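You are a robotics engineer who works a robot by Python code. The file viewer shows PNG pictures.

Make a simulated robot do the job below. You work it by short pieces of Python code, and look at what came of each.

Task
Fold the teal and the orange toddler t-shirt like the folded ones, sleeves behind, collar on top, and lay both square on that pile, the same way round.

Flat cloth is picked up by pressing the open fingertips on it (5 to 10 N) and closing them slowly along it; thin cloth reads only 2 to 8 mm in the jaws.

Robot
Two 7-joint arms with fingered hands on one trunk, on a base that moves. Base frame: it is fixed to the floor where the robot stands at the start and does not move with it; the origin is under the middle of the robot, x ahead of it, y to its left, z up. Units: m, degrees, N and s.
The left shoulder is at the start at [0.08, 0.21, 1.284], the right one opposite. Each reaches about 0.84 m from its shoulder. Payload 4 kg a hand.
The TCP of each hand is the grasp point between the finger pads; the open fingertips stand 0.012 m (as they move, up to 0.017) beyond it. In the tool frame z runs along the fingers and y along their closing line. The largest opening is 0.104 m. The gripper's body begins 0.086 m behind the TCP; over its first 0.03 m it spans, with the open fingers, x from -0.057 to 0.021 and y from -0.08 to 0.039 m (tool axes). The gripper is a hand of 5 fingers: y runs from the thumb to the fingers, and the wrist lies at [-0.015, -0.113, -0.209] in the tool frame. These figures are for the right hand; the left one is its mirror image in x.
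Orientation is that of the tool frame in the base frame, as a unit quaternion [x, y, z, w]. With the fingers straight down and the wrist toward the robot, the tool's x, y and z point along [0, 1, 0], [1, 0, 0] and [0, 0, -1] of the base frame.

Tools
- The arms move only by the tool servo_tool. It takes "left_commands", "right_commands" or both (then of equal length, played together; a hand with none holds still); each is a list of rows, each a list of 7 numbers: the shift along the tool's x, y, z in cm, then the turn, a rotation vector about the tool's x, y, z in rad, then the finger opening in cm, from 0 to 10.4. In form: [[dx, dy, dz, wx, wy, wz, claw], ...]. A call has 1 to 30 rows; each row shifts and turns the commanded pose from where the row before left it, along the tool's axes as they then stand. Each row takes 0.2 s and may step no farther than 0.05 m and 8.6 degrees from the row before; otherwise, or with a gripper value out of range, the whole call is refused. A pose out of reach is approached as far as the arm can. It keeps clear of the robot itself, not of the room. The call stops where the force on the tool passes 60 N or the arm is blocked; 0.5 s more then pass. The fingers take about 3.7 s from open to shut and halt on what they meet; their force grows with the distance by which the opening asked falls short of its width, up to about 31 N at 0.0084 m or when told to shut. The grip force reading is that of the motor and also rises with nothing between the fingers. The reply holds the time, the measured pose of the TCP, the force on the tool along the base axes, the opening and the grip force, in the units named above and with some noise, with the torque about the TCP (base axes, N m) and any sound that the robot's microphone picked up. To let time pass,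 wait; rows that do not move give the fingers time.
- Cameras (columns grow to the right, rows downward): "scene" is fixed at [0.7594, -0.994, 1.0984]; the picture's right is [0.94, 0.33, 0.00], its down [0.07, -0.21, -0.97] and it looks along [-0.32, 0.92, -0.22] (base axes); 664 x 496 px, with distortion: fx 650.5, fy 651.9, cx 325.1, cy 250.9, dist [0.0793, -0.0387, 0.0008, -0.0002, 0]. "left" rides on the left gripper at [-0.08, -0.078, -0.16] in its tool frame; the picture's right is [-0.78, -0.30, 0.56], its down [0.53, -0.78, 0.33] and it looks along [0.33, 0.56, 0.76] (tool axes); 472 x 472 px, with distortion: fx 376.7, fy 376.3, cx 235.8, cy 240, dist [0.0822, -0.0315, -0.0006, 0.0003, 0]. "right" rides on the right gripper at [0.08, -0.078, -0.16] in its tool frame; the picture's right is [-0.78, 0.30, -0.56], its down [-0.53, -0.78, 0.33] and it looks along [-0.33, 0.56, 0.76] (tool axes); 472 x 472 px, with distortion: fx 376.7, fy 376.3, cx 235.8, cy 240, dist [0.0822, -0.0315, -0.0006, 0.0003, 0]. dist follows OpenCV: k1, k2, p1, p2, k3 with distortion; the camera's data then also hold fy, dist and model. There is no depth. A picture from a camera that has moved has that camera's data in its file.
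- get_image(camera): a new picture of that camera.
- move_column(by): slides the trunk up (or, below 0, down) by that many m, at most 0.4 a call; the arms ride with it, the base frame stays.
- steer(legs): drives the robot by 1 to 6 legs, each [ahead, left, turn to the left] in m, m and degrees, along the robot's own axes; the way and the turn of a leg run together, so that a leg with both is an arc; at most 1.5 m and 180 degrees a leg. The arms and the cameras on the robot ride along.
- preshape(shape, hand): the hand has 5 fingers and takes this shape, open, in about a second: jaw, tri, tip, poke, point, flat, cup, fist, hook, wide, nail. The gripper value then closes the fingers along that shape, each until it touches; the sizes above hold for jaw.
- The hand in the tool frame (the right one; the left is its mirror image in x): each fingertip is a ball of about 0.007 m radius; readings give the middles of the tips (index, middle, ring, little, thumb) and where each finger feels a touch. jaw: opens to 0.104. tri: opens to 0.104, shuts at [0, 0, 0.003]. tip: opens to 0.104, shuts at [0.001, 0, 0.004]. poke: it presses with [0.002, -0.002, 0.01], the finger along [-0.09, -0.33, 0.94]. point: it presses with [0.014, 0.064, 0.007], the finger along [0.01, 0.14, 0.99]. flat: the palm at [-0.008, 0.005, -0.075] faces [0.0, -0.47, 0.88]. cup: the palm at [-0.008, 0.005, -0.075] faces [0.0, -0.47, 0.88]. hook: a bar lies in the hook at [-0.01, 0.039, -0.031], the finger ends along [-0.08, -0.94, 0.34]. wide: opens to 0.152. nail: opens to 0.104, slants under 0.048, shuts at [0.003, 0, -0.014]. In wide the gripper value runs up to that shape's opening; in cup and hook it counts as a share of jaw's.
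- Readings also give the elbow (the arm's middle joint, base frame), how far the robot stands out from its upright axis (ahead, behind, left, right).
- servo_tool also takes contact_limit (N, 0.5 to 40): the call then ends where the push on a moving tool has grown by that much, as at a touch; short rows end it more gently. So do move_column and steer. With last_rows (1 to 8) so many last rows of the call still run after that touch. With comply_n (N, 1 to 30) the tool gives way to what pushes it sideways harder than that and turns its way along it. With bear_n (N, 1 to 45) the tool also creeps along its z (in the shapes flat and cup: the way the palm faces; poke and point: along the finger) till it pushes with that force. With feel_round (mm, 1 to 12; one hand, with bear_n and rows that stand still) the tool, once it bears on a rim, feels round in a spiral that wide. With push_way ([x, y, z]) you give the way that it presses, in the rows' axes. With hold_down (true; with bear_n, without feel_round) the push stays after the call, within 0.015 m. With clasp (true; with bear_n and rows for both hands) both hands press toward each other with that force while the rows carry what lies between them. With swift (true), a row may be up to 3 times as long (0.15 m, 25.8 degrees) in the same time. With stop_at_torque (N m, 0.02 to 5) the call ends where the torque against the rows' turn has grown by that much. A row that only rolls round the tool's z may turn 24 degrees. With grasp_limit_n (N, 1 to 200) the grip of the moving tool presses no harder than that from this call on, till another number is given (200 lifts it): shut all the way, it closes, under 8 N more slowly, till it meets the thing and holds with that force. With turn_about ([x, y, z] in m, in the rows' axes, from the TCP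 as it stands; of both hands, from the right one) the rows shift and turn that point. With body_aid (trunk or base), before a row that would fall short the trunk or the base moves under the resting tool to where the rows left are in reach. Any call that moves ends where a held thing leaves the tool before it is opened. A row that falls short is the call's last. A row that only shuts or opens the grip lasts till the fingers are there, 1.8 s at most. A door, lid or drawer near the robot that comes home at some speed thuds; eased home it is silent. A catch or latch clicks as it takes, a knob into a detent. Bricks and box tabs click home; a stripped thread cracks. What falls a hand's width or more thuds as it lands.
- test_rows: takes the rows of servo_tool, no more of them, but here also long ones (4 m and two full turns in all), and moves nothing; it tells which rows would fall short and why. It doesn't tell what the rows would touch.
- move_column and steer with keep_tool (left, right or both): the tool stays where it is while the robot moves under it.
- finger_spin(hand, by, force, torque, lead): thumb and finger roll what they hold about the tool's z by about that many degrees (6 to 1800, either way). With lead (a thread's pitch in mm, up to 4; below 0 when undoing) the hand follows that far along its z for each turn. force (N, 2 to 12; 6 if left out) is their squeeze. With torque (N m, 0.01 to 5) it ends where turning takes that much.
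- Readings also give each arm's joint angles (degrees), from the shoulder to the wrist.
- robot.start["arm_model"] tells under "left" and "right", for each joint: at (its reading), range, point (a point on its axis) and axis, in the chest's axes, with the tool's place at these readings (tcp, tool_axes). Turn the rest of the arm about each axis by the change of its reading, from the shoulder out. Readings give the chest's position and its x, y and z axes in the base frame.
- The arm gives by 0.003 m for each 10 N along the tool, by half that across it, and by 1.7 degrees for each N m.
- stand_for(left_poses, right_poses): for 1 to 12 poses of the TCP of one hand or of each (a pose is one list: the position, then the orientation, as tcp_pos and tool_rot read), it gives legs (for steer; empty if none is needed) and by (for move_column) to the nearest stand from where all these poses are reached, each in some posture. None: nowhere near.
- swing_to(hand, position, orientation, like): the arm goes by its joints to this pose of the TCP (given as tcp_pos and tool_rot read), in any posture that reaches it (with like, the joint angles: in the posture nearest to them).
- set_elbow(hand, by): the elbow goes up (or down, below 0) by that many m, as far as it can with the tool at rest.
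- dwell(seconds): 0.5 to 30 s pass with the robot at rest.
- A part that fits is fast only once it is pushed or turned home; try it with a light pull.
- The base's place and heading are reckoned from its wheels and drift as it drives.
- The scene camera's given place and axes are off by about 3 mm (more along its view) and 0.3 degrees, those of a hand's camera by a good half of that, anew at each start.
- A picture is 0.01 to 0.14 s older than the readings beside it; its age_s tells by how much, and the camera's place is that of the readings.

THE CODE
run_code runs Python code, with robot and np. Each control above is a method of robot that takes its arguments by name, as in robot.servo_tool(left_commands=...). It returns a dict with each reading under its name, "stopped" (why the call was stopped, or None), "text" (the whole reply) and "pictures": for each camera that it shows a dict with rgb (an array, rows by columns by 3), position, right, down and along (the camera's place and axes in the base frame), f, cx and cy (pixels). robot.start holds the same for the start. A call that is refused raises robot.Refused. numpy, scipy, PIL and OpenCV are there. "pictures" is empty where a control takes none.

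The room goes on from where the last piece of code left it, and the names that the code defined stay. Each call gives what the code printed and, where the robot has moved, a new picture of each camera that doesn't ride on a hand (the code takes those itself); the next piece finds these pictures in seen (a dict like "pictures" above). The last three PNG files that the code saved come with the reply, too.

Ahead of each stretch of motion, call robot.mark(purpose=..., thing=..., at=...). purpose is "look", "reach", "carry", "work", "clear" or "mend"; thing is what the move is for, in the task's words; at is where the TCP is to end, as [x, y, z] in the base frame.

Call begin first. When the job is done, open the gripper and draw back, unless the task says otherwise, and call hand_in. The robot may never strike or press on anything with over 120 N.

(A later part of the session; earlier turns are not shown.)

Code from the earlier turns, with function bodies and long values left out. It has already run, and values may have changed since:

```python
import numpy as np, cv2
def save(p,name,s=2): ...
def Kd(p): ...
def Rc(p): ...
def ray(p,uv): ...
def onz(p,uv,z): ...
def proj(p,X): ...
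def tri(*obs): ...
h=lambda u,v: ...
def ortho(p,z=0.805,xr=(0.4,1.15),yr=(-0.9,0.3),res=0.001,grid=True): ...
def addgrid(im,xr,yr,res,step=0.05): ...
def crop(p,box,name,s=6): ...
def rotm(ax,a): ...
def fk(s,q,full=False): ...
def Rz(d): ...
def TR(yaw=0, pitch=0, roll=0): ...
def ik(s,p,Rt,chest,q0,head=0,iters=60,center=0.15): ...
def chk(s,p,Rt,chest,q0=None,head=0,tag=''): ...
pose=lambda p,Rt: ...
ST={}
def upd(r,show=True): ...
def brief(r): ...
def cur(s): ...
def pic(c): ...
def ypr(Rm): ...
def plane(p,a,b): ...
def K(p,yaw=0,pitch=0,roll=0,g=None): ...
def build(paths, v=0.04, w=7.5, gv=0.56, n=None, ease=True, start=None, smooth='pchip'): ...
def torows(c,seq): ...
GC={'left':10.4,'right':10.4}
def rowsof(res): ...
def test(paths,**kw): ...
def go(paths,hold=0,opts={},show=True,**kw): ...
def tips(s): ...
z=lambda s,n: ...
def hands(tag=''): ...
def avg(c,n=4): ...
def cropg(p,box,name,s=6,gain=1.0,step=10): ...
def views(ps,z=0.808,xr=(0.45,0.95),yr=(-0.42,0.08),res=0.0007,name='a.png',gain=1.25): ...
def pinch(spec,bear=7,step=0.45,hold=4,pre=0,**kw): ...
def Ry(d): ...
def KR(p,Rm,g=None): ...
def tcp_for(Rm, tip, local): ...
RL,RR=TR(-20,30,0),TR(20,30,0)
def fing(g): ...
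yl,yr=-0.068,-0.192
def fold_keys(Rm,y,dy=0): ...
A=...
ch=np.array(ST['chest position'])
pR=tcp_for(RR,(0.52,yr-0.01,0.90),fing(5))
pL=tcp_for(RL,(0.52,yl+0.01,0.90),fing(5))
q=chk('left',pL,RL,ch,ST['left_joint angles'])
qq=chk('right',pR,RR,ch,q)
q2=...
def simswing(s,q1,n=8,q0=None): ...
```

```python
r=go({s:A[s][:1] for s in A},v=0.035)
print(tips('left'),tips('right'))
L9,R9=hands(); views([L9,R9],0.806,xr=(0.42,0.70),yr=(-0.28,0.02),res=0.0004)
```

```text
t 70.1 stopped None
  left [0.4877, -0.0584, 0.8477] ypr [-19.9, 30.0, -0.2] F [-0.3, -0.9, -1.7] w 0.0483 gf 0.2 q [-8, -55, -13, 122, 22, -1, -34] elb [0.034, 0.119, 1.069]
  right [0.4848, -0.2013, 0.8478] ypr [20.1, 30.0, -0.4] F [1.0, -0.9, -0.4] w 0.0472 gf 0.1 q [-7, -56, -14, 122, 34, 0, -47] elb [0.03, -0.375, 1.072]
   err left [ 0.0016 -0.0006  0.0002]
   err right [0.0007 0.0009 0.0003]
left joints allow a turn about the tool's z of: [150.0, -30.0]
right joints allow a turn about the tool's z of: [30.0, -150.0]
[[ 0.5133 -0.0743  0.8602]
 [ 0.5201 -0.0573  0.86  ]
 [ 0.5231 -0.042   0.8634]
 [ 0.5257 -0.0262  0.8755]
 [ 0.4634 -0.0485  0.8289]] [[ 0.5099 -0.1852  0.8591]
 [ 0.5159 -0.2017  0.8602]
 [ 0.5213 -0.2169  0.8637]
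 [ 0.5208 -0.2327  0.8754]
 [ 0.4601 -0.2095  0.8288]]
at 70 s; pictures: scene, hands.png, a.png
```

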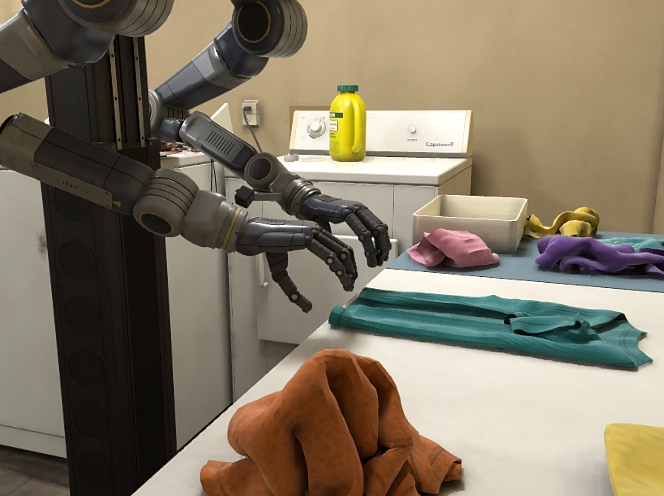

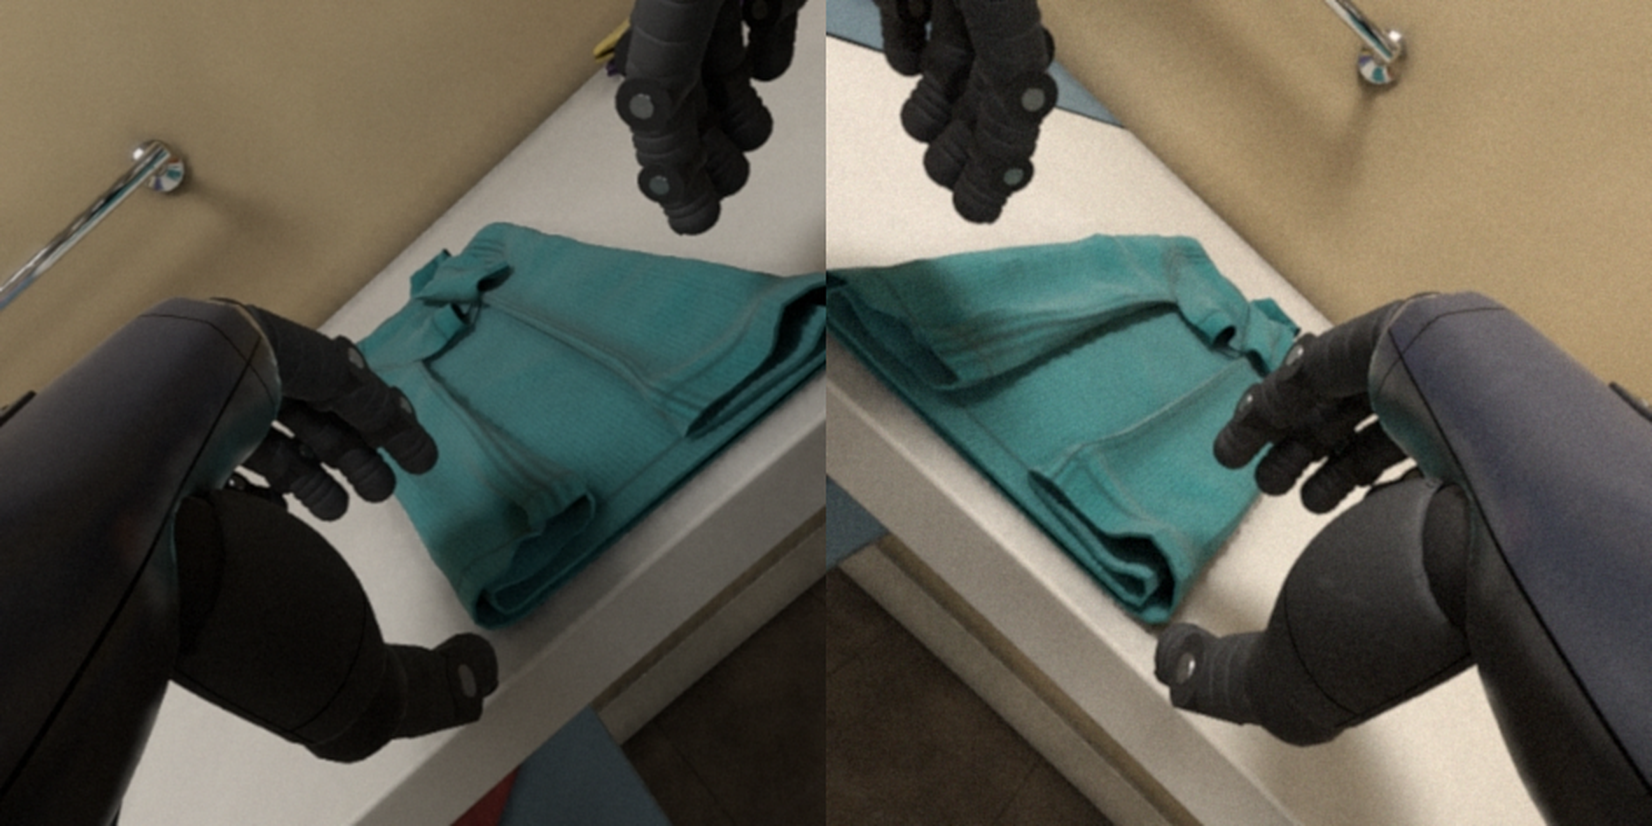

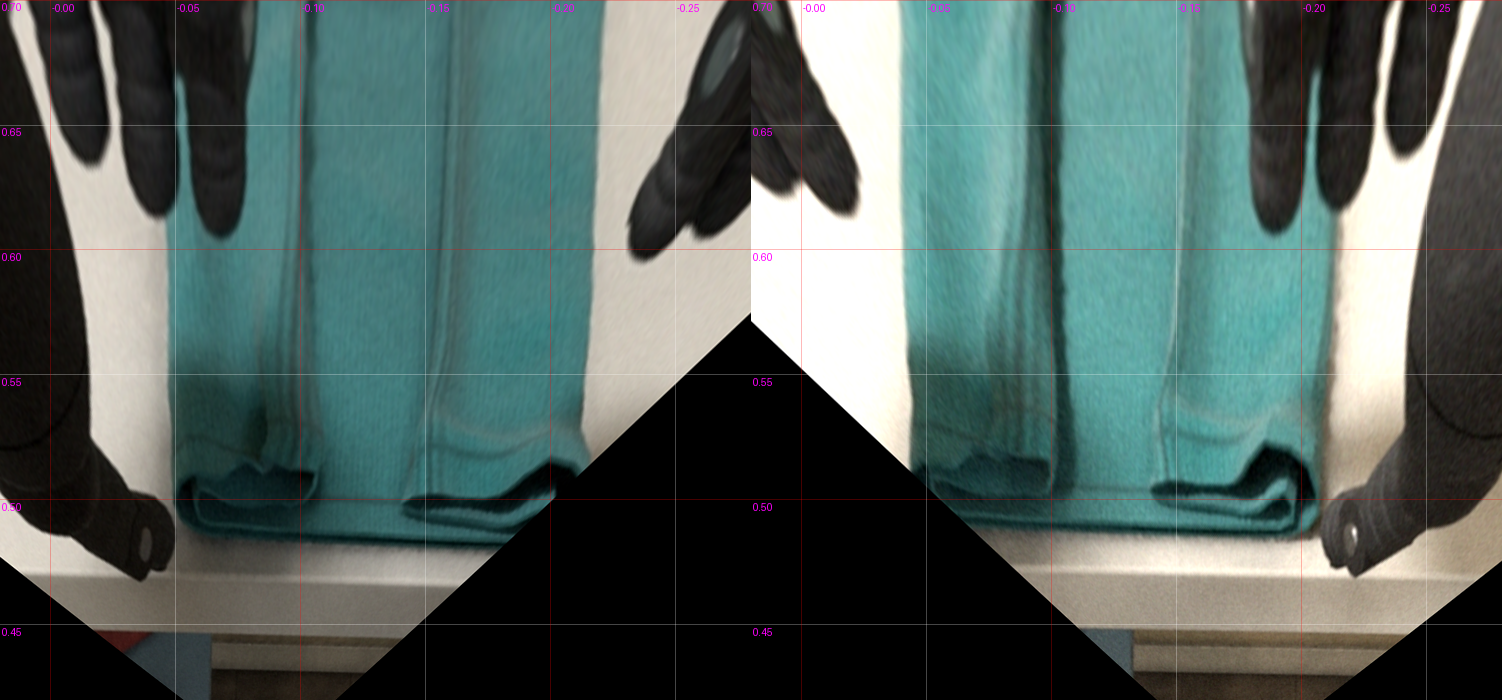

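```python
pl,Rl,_=cur('left'); pr,Rr,_=cur('right')
r=go({'left':[KR(pl+[-0.004,-0.003,-0.047],RL,5)],'right':[KR(pr+[-0.003,0.004,-0.047],RR,5)]},v=0.012,hold=2)
print(tips('left'),tips('right')); L9,R9=hands()
```

```text
t 71.8 stopped None
  left [0.4836, -0.0616, 0.8007] ypr [-20.1, 30.5, 0.1] F [0.1, 0.1, 0.9] w 0.0484 gf 0.0 q [-11, -51, -12, 111, 23, 7, -32] elb [0.048, 0.132, 1.051]
  right [0.4822, -0.1973, 0.8009] ypr [19.8, 30.0, 0.1] F [1.3, -0.4, 1.2] w 0.0474 gf 0.0 q [-12, -51, -13, 112, 35, 7, -44] elb [0.049, -0.396, 1.05]
   err left [-0.0001 -0.0002  0.    ]
   err right [0.0004 0.     0.0001]
left joints allow a turn about the tool's z of: [80.0, -30.0]
right joints allow a turn about the tool's z of: [30.0, -180.0]
[[ 0.5091 -0.0775  0.8134]
 [ 0.5159 -0.0605  0.8133]
 [ 0.5188 -0.0452  0.8168]
 [ 0.5213 -0.0294  0.8289]
 [ 0.4595 -0.0517  0.7817]] [[ 0.5087 -0.1806  0.8123]
 [ 0.5134 -0.1978  0.8132]
 [ 0.5188 -0.2131  0.8166]
 [ 0.5182 -0.2289  0.8282]
 [ 0.4575 -0.2053  0.7819]]
at 72 s; pictures: scene, hands.png
```

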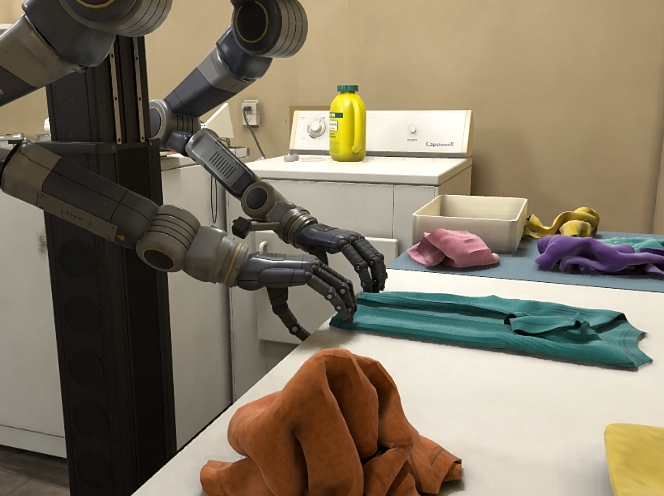

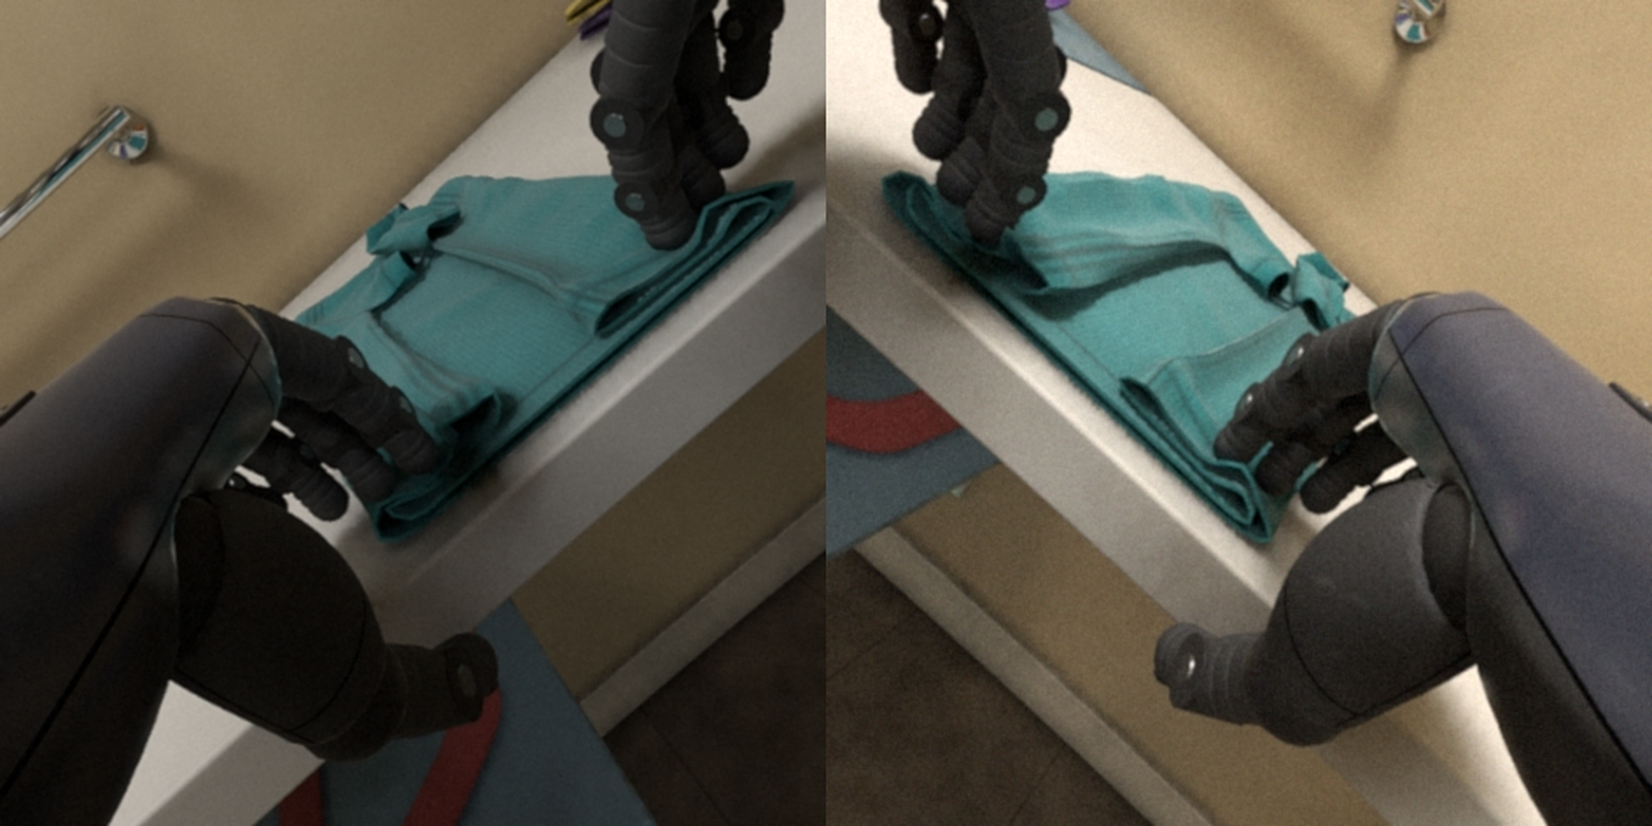

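```python
robot.mark(purpose='work',thing='teal t-shirt: draw the hem over the edge and grip it',at=[0.468,-0.13,0.81])
pl,Rl,_=cur('left'); pr,Rr,_=cur('right')
r=go({'left':[KR(pl+[-0.002,0,-0.002],RL,5),KR(pl+[-0.033,0,-0.002],RL,5)],'right':[KR(pr+[-0.002,0,-0.002],RR,5),KR(pr+[-0.034,0,-0.002],RR,5)]},v=0.007,hold=1)
print(tips('left'),tips('right')); L9,R9=hands()
```

```text
t 73.7 stopped None
  left [0.4506, -0.0622, 0.7996] ypr [-20.2, 29.8, 0.1] F [1.0, -0.7, 0.3] w 0.0499 gf 0.1 q [-12, -57, -14, 111, 22, 13, -32] elb [0.034, 0.139, 1.075]
  right [0.4474, -0.1975, 0.799] ypr [19.9, 30.0, 0.1] F [1.6, -0.9, 1.4] w 0.0488 gf 0.1 q [-17, -56, -15, 111, 38, 16, -46] elb [0.041, -0.421, 1.072]
   err left [-0.     -0.0006  0.0009]
   err right [-0.0008 -0.0002  0.0001]
left joints allow a turn about the tool's z of: [90.0, -30.0]
right joints allow a turn about the tool's z of: [40.0, -190.0]
[[ 0.4762 -0.0782  0.8119]
 [ 0.4825 -0.0617  0.8132]
 [ 0.486  -0.0459  0.8154]
 [ 0.4887 -0.0302  0.8276]
 [ 0.4263 -0.0522  0.7809]] [[ 0.4746 -0.181   0.8112]
 [ 0.4786 -0.1979  0.8113]
 [ 0.484  -0.2132  0.8147]
 [ 0.4834 -0.229   0.8263]
 [ 0.4227 -0.2056  0.78  ]]
at 74 s; pictures: scene, hands.png
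```

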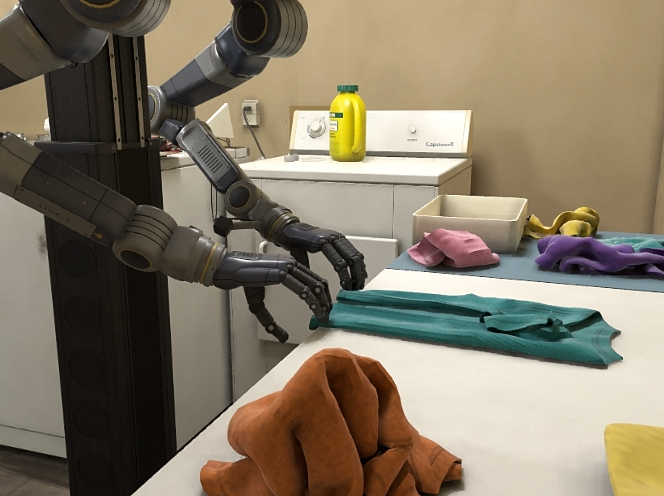

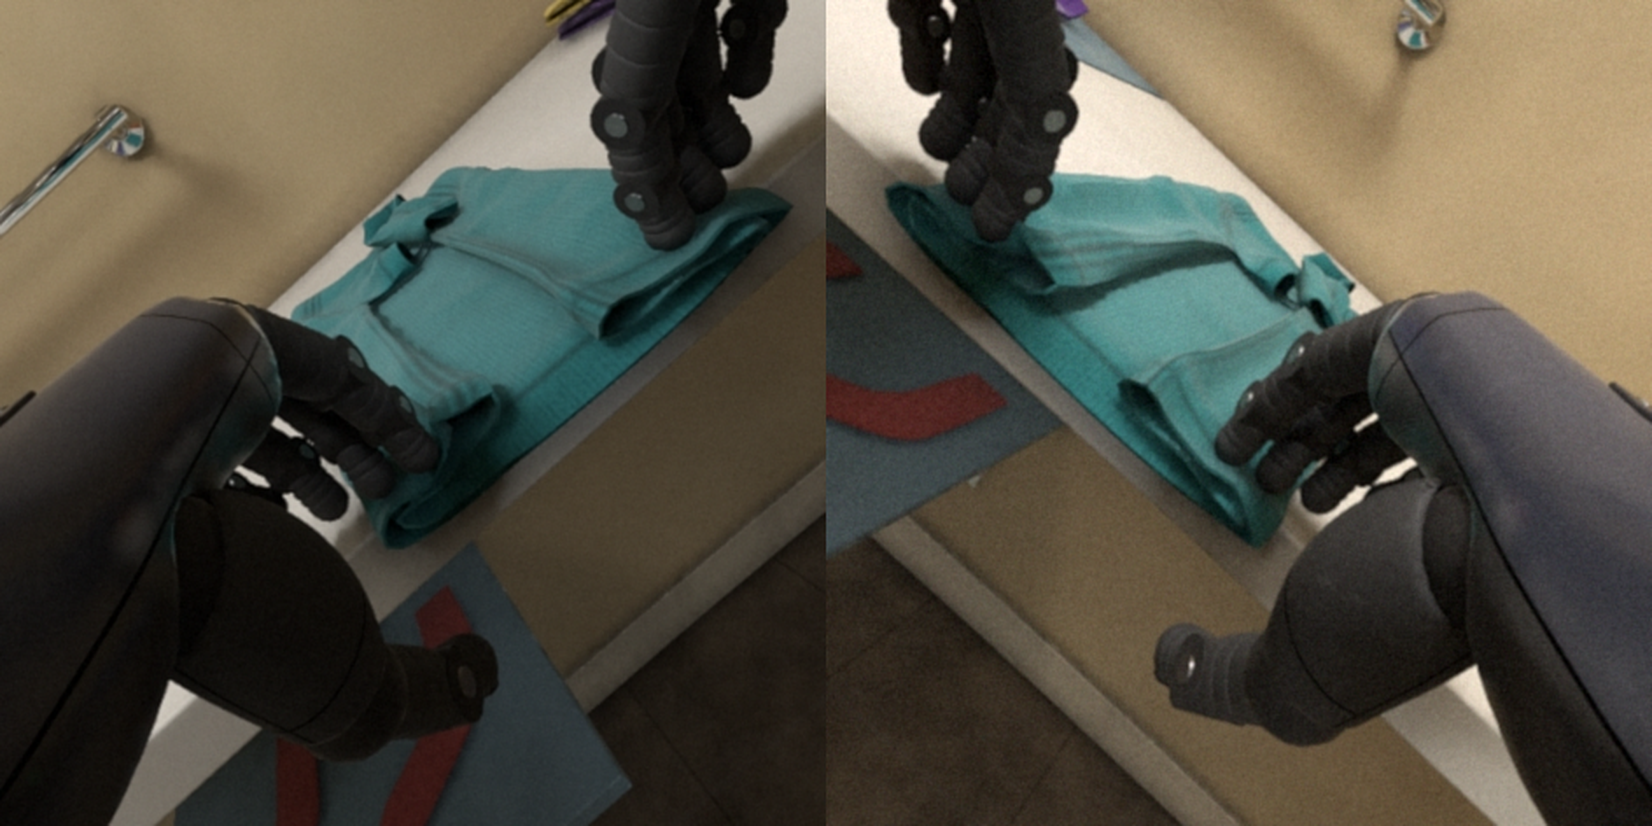

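```python
S9=avg('scene'); cropg(S9,(265,270,385,350),'b.png',8,1.4)
h2=lambda u,v:(u/1.75,v/1.75)
for nm,a,b in [('L corner low',(392,547),(887-826,190)),('R corner low',(790,208),(1256-826,546)),('Lflap',(500,392),(1053-826,287)),('Rflap',(604,337),(1122-826,385))]:
    print(nm,tri((L9,h2(*a)),(R9,h2(*b))))
print('box corner',tri((L9,h2(474,542)),(R9,h2(1062-826,428))))
for uv in [(474,542),(632,785),(175,820)]:
    print([onz(L9,h2(*uv),zz).round(2) for zz in (0,0.2,0.4)])
```

```text
L corner low (array([ 0.46200575, -0.0522001 ,  0.8013642 ]), [0.0015, 0.0015])
R corner low (array([ 0.45841569, -0.20572002,  0.79749044]), [0.0016, 0.0016])
Lflap (array([ 0.46277647, -0.10806168,  0.81441542]), [0.0012, 0.0012])
Rflap (array([ 0.46204752, -0.14217864,  0.80542676]), [0.0017, 0.0017])
box corner (array([ 1.05294911, -0.01849533,  0.3916419 ]), [0.0049, 0.0049])
[array([1.63, 0.03, 0.  ]), array([1.33, 0.01, 0.2 ]), array([ 1.03, -0.02,  0.4 ])]
[array([0.93, 0.05, 0.  ]), array([0.79, 0.02, 0.2 ]), array([ 0.64, -0.01,  0.4 ])]
[array([1.63, 1.  , 0.  ]), array([1.33, 0.76, 0.2 ]), array([1.03, 0.52, 0.4 ])]
at 74 s; pictures: b.png
```

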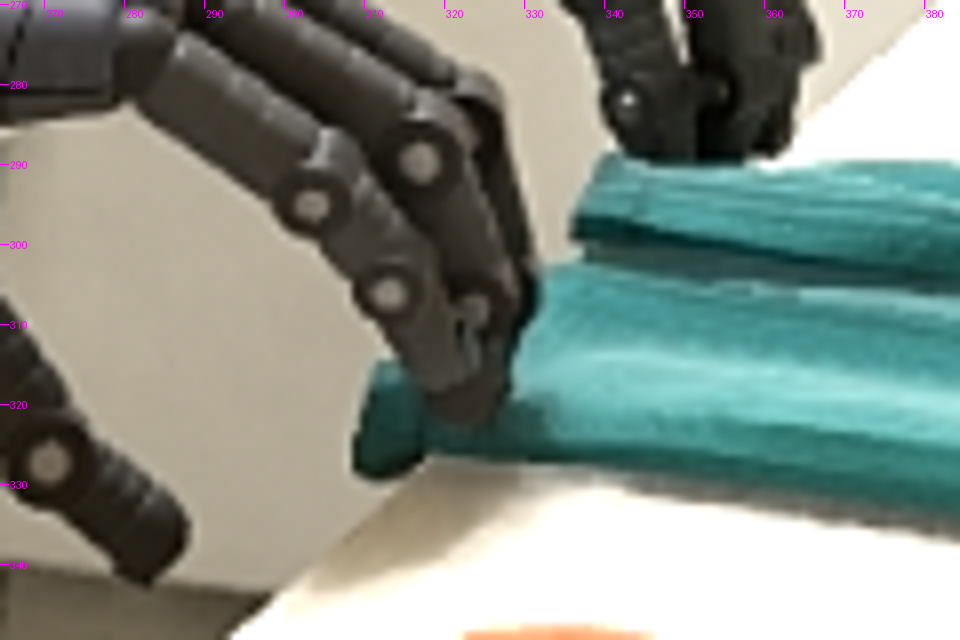

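```python
def kf(tip,yaw,pitch,g,roll=0):
    Rm=TR(yaw,pitch,roll); return KR(tcp_for(Rm,tip,fing(g)),Rm,g)
fl=np.array([0.4785,-0.072,0.8122]); fr=np.array([0.476,-0.187,0.8113])
G={'left':[kf(fl+[-0.004,0,-0.0005],-20,54,3.2),kf(fl+[-0.008,0,-0.001],-20,60,1.4)],
   'right':[kf(fr+[-0.004,0,-0.0005],20,54,3.2),kf(fr+[-0.007,0,-0.001],20,60,1.4)]}
t=test(G,v=0.01,w=6,gv=0.45,ease=False)
if 'every row is in reach' in t['text']:
    r=go(G,v=0.01,w=6,gv=0.45,ease=False)
    print(tips('left'),tips('right')); L9,R9=hands(); S9=pic('scene'); cropg(S9,(245,270,385,350),'b.png',7,1.4)
```

```text
9 rows: every row is in reach
left fingertips at the last pose, as now bent (base frame): [[0.477, -0.08, 0.826], [0.481, -0.064, 0.827], [0.485, -0.047, 0.828], [0.482, -0.03, 0.837], [0.447, -0.062, 0.77]]
right fingertips at the last pose, as now bent (base frame): [[0.476, -0.178, 0.826], [0.481, -0.194, 0.825], [0.484, -0.21, 0.827], [0.48, -0.228, 0.835], [0.446, -0.195, 0.77]]
t 76.0 stopped None
  left [0.4606, -0.068, 0.8006] ypr [-19.3, 60.0, -0.5] F [0.5, -2.2, 0.9] w 0.0174 gf 7.9 q [-25, -43, -14, 83, 16, 60, -20] elb [0.091, 0.177, 1.019]
  right [0.4596, -0.1906, 0.8] ypr [20.3, 60.3, 0.0] F [0.7, -0.4, -0.4] w 0.0151 gf 0.1 q [-35, -42, -14, 83, 26, 63, -26] elb [0.115, -0.465, 1.012]
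   err left [-0.0001  0.0004 -0.0005]
   err right [ 0.0004 -0.     -0.0002]
left joints allow a turn about the tool's z of: [270.0, -70.0]
right joints allow a turn about the tool's z of: [180.0, -270.0]
[[ 0.4672 -0.077   0.8102]
 [ 0.4736 -0.0615  0.8103]
 [ 0.4768 -0.0448  0.8123]
 [ 0.4711 -0.0261  0.8194]
 [ 0.4567 -0.0675  0.7925]] [[ 0.4669 -0.1816  0.8107]
 [ 0.4734 -0.1967  0.8114]
 [ 0.4769 -0.2131  0.8121]
 [ 0.4724 -0.2309  0.8198]
 [ 0.4562 -0.1923  0.7882]]
at 77 s; pictures: scene, hands.png, b.png
```

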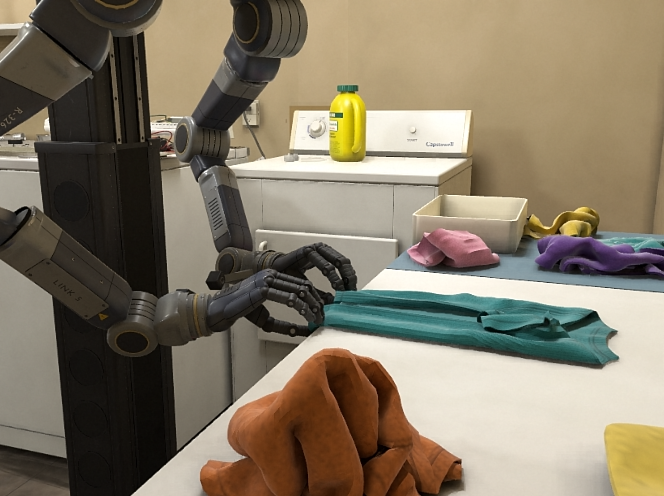

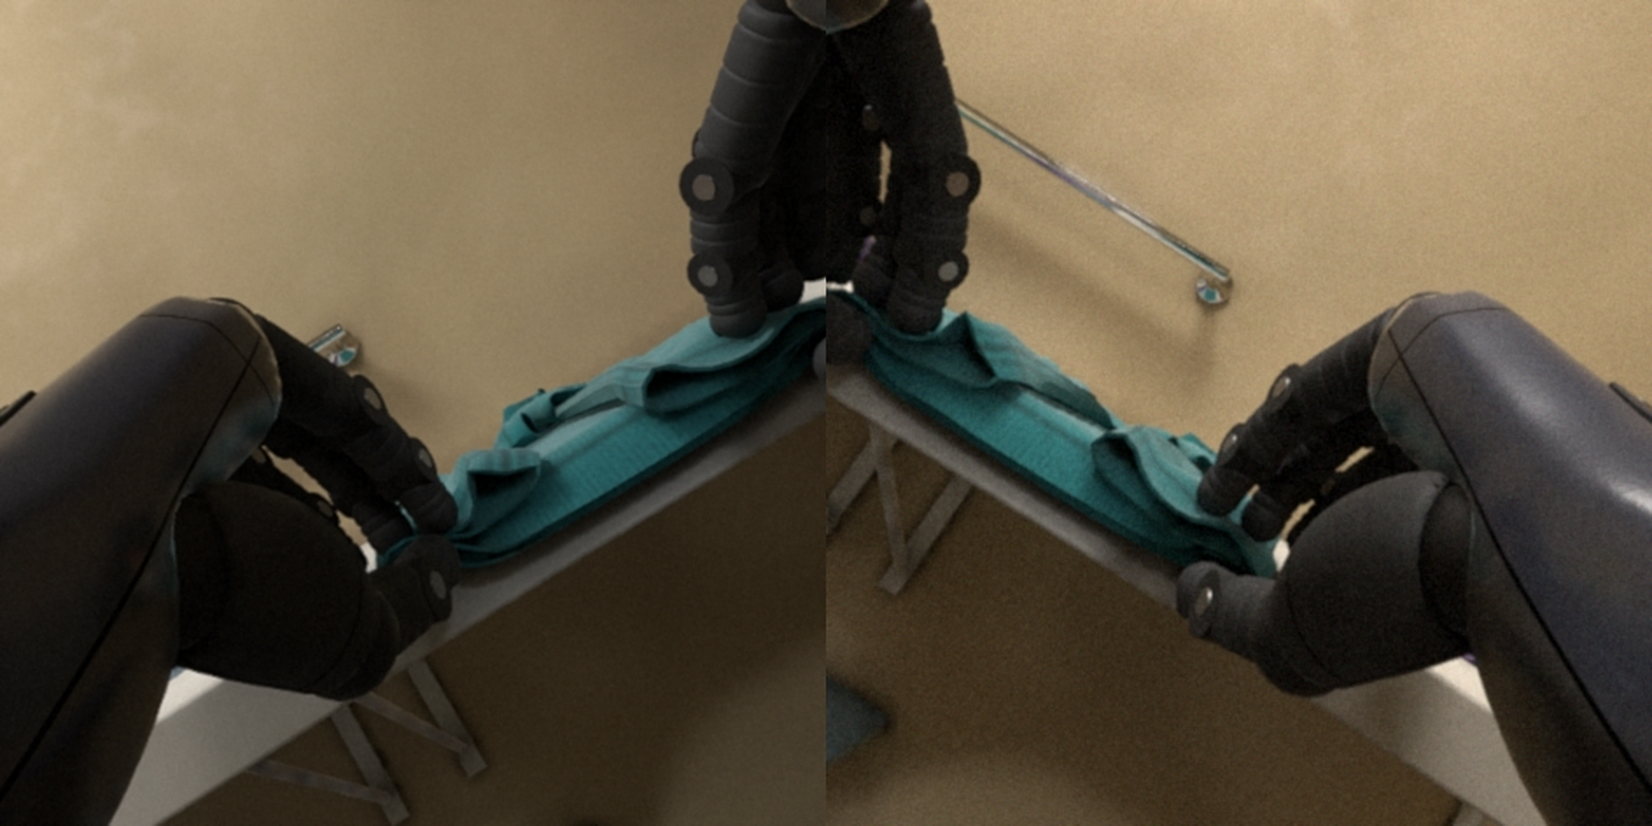

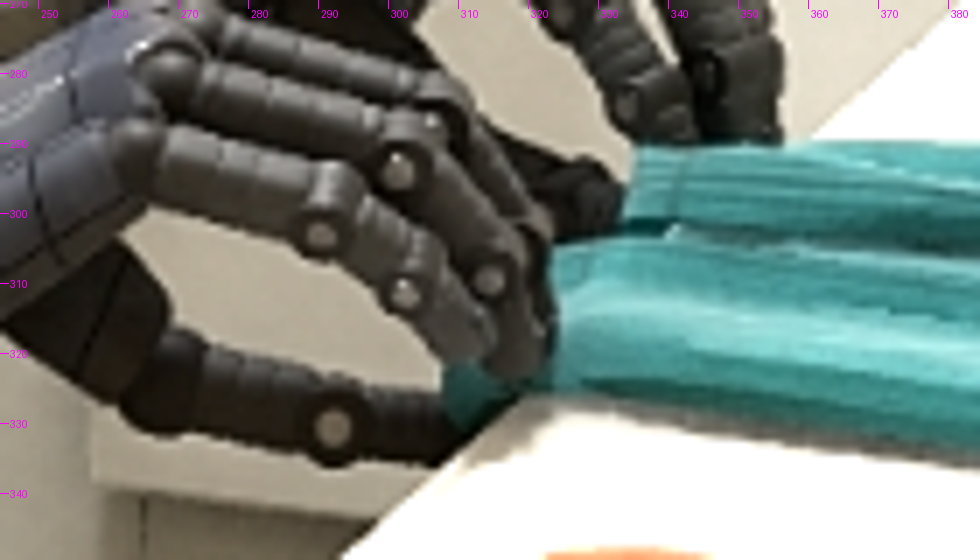

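```python
pl,Rl,_=cur('left'); pr,Rr,_=cur('right')
r=go({'left':[KR(pl+[0.005,-0.001,0.006],Rl,0)],'right':[KR(pr+[0.005,0.001,0.007],Rr,0)]},n=2,ease=False,hold=4) if False else None
rw={}
for s,d in (('left',[0.0025,-0.0005,0.003]),('right',[0.0025,0.0005,0.0035])):
    dd=cur(s)[1].T@np.array(d)*100; rw[s+'_commands']=[[*map(float,dd),0,0,0,0]]*2+[[0,0,0,0,0,0,0]]*3
r=upd(robot.servo_tool(**rw)); GC.update(left=0,right=0)
print(tips('left'),tips('right')); L9,R9=hands()
```

```text
t 78.6 stopped None
  left [0.4644, -0.0688, 0.8071] ypr [-19.2, 59.9, -0.6] F [0.2, -1.2, 1.7] w 0.0019 gf 30.7 q [-25, -44, -14, 85, 16, 59, -20] elb [0.09, 0.178, 1.021]
  right [0.464, -0.1894, 0.8076] ypr [20.4, 60.3, -0.1] F [0.7, 0.0, 1.8] w 0.0 gf 30.4 q [-35, -42, -14, 85, 26, 61, -27] elb [0.113, -0.466, 1.013]
[[ 0.4672 -0.0767  0.8108]
 [ 0.4753 -0.0629  0.8134]
 [ 0.4746 -0.0427  0.8093]
 [ 0.47   -0.0261  0.8168]
 [ 0.4646 -0.0671  0.8085]] [[ 0.4683 -0.1805  0.8094]
 [ 0.4738 -0.1996  0.8105]
 [ 0.4742 -0.2139  0.8073]
 [ 0.469  -0.2334  0.8145]
 [ 0.464  -0.19    0.8022]]
at 79 s; pictures: scene, hands.png
```

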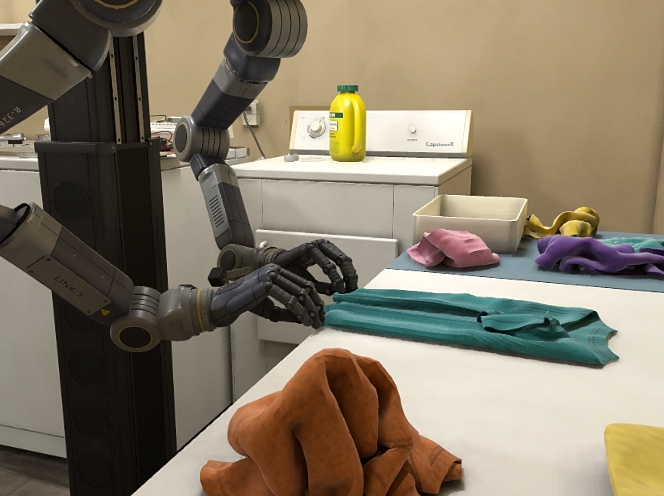

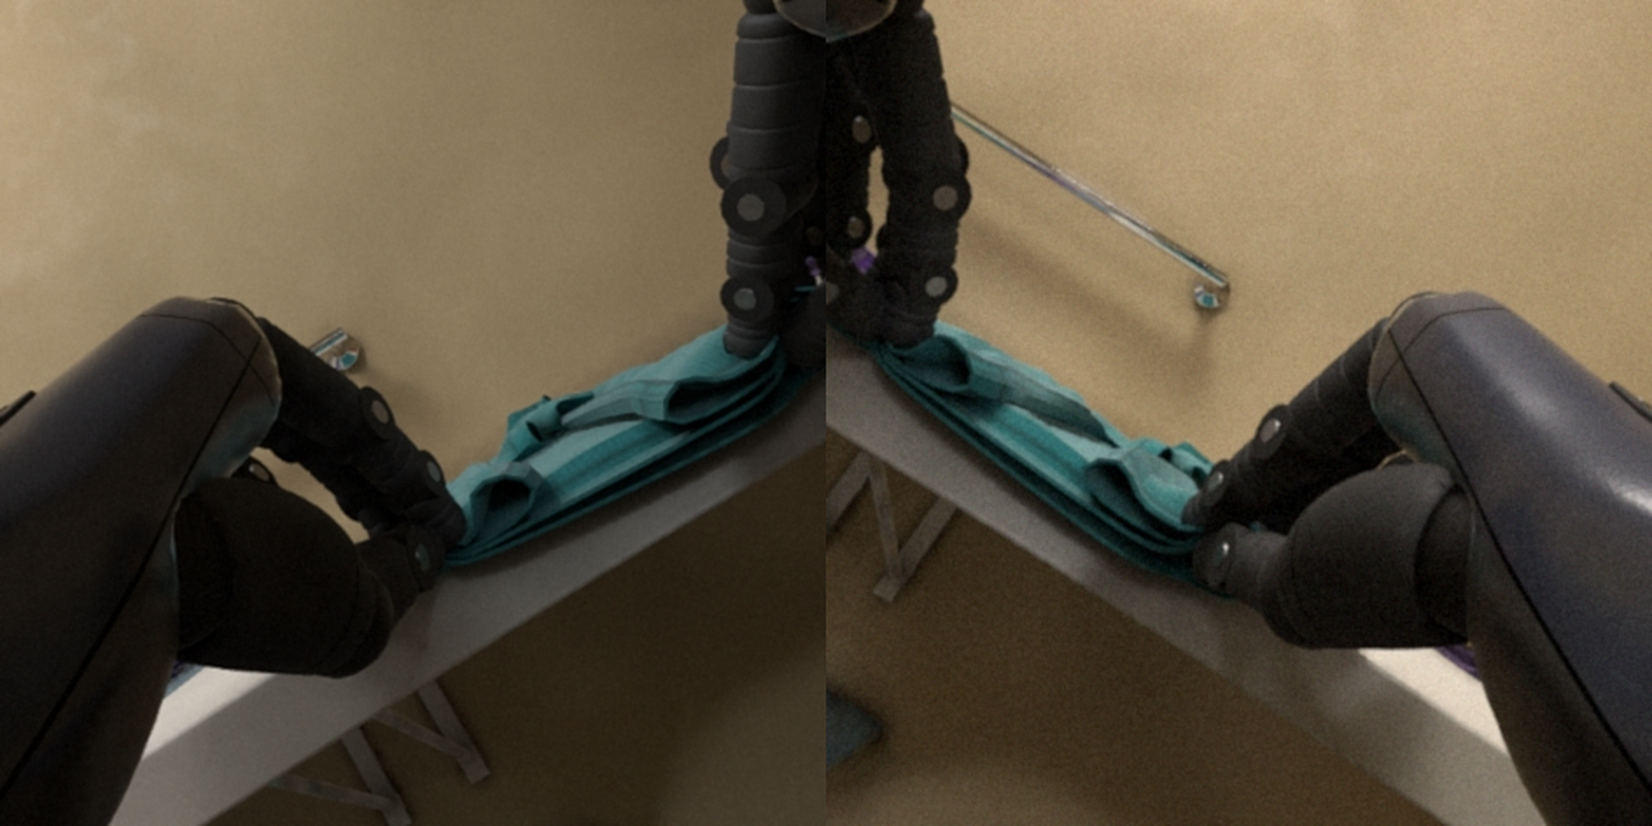

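```python
robot.mark(purpose='work',thing='teal t-shirt: fold the hem up to the shoulders',at=[0.797,-0.139,0.85])
pl,Rl,_=cur('left'); pr,Rr,_=cur('right')
HK=[(0.482,0.865,15,0.1),(0.545,0.922,35,0.3),(0.632,0.955,58,0.5),(0.72,0.918,78,0.75),(0.795,0.852,92,1)]
H={'left':[KR((x,pl[1]-0.009*f,zz),Ry(th)@Rl,0) for x,zz,th,f in HK],'right':[KR((x,pr[1]-0.010*f,zz),Ry(th)@Rr,0) for x,zz,th,f in HK]}
t=test(H,v=0.02,w=6)
if 'every row is in reach' in t['text']:
    r=go({s:H[s][:3] for s in H},v=0.02,w=6)
    L9,R9=hands(); S9=pic('scene'); cropg(S9,(305,150,664,400),'b.png',4,1.3,20)
```

```text
24 rows: every row is in reach
left fingertips at the last pose, as now bent (base frame): [[0.798, -0.087, 0.849], [0.802, -0.072, 0.84], [0.797, -0.052, 0.842], [0.805, -0.036, 0.846], [0.797, -0.077, 0.852]]
right fingertips at the last pose, as now bent (base frame): [[0.797, -0.192, 0.846], [0.797, -0.21, 0.84], [0.794, -0.226, 0.84], [0.802, -0.245, 0.845], [0.79, -0.202, 0.849]]
t 83.3 stopped None
  left [0.6324, -0.0739, 0.9546] ypr [-9.6, 3.4, -16.7] F [0.3, -1.6, -2.7] w 0.0 gf 31.1 q [32, 16, -52, 123, 16, -88, 25] elb [0.338, 0.13, 0.931]
  right [0.632, -0.1948, 0.954] ypr [9.7, 3.7, 17.3] F [-0.3, 0.2, 0.9] w 0.0 gf 30.8 q [29, 13, -45, 123, 17, -88, 20] elb [0.326, -0.378, 0.928]
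   err left [ 0.0004 -0.0006 -0.0004]
   err right [ 0.     -0.0004 -0.001 ]
left joints allow a turn about the tool's z of: [220.0, -40.0]
right joints allow a turn about the tool's z of: [40.0, -220.0]
at 83 s; pictures: scene, hands.png, b.png
```

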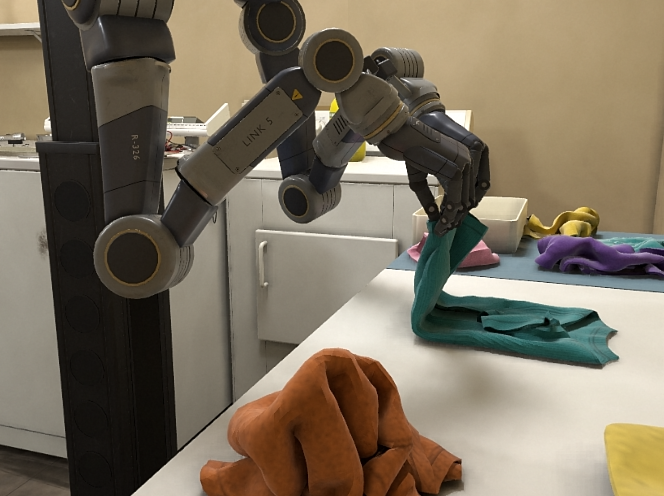

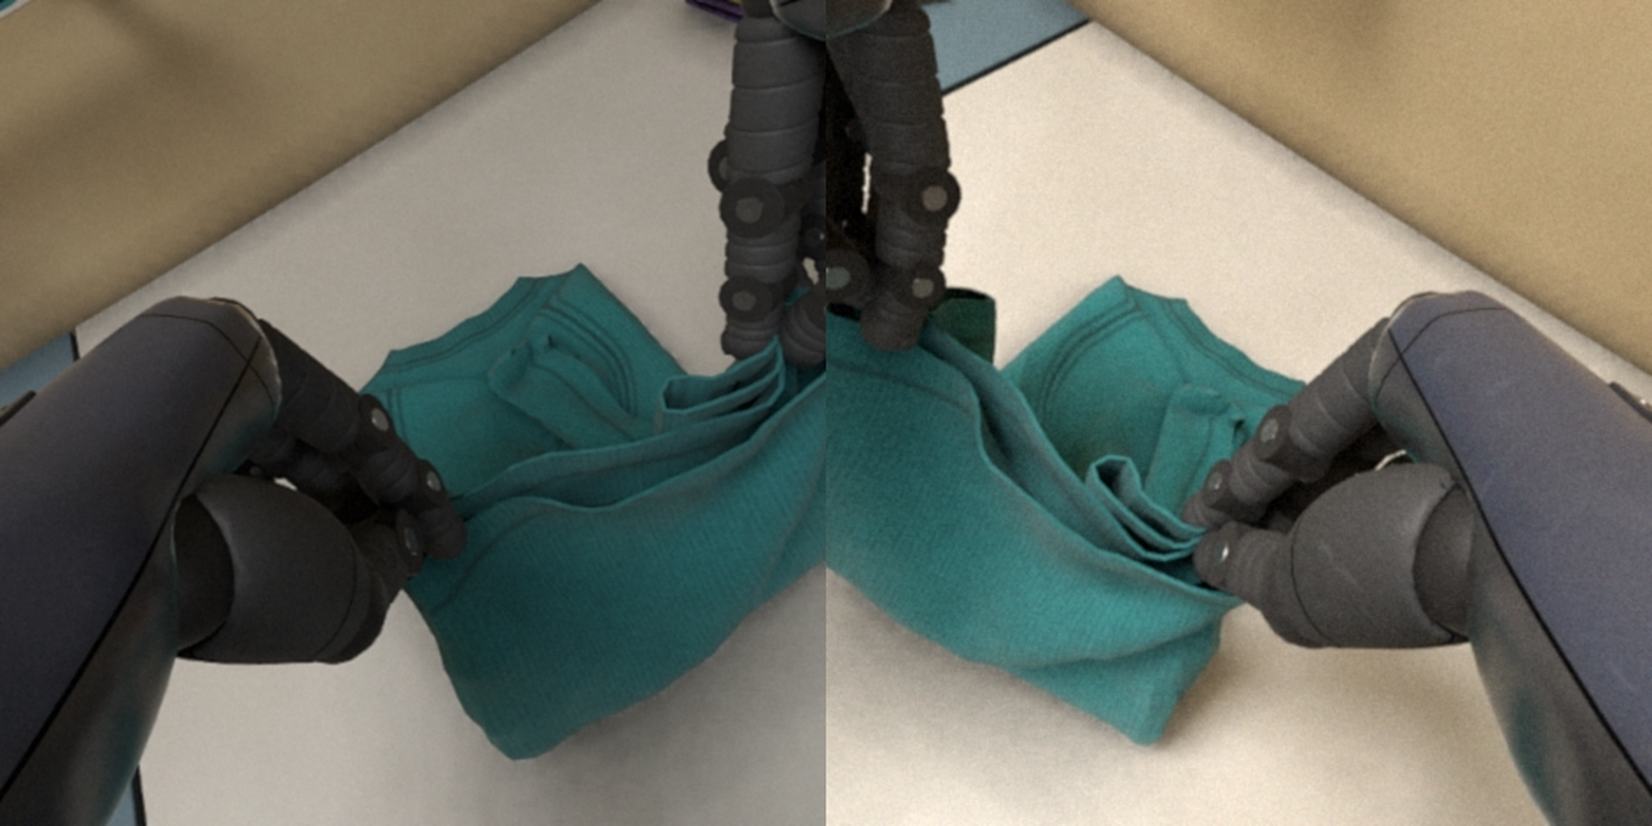

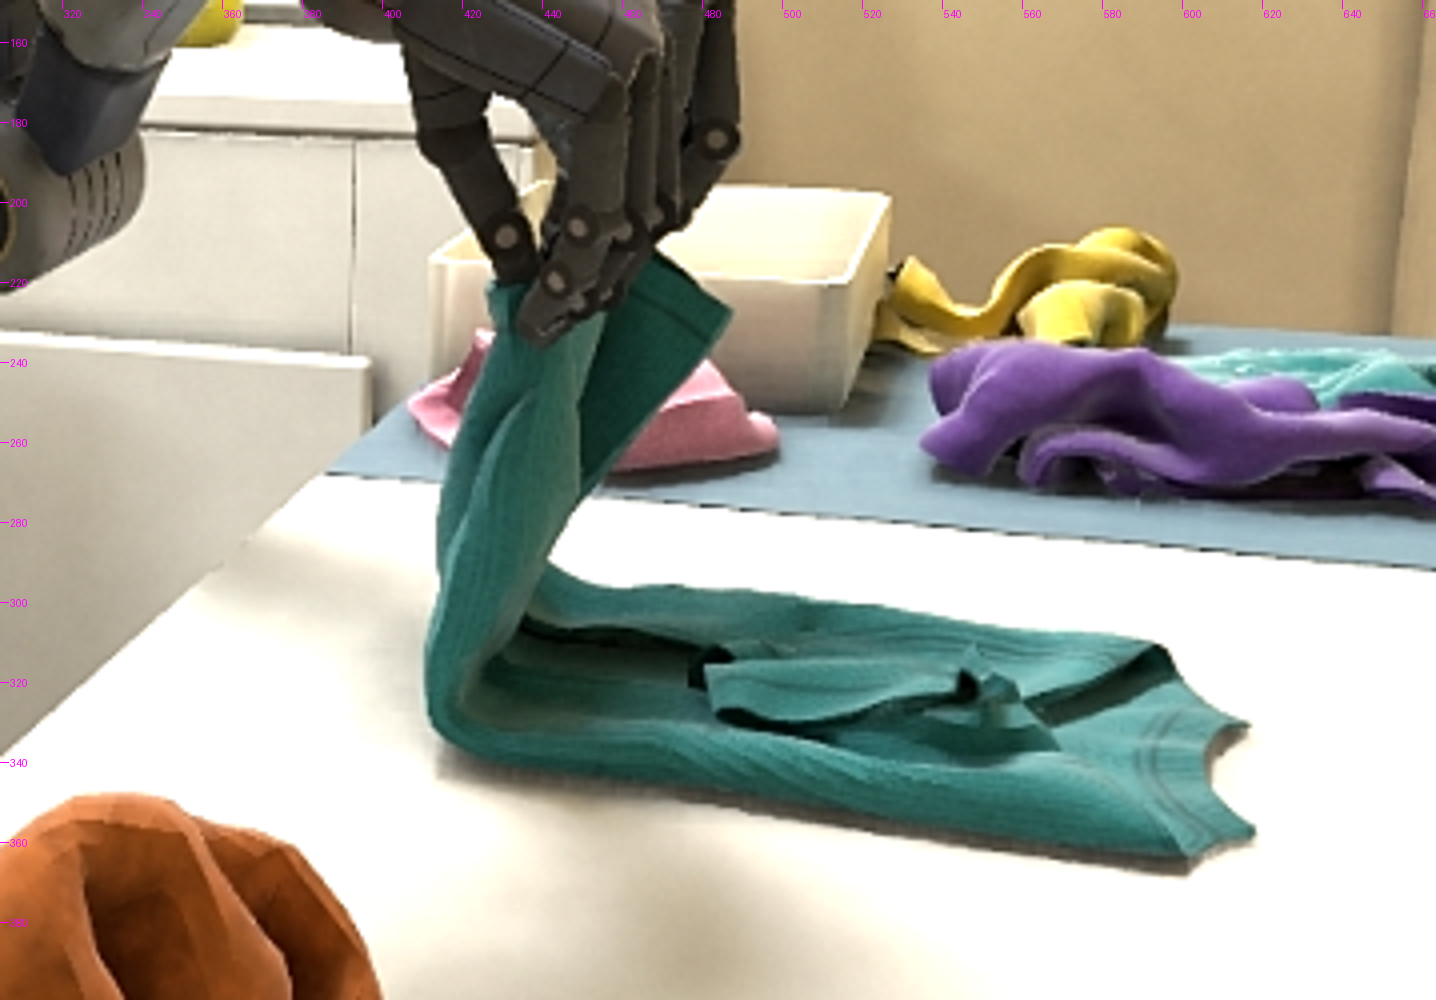

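```python
print('flap corner',tri((R9,h2(995-826,298)),(S9,(487,227))))
print(tips('left'),tips('right'))
views([L9,R9],0.81,xr=(0.55,0.9),yr=(-0.28,0.02),res=0.0005)
cropg(R9,(0,130,160,290),'c.png',6,1.7)
```

```text
flap corner (array([ 0.6796074 , -0.08005327,  0.92964665]), [0.0009, 0.0009])
[[ 0.6332 -0.08    0.9543]
 [ 0.6423 -0.0631  0.9483]
 [ 0.6381 -0.0475  0.9469]
 [ 0.6424 -0.0309  0.9553]
 [ 0.64   -0.0713  0.9581]] [[ 0.6358 -0.1859  0.9513]
 [ 0.6386 -0.2046  0.9468]
 [ 0.6371 -0.2193  0.9451]
 [ 0.6403 -0.2388  0.9533]
 [ 0.629  -0.1947  0.9503]]
at 83 s; pictures: a.png, c.png
```

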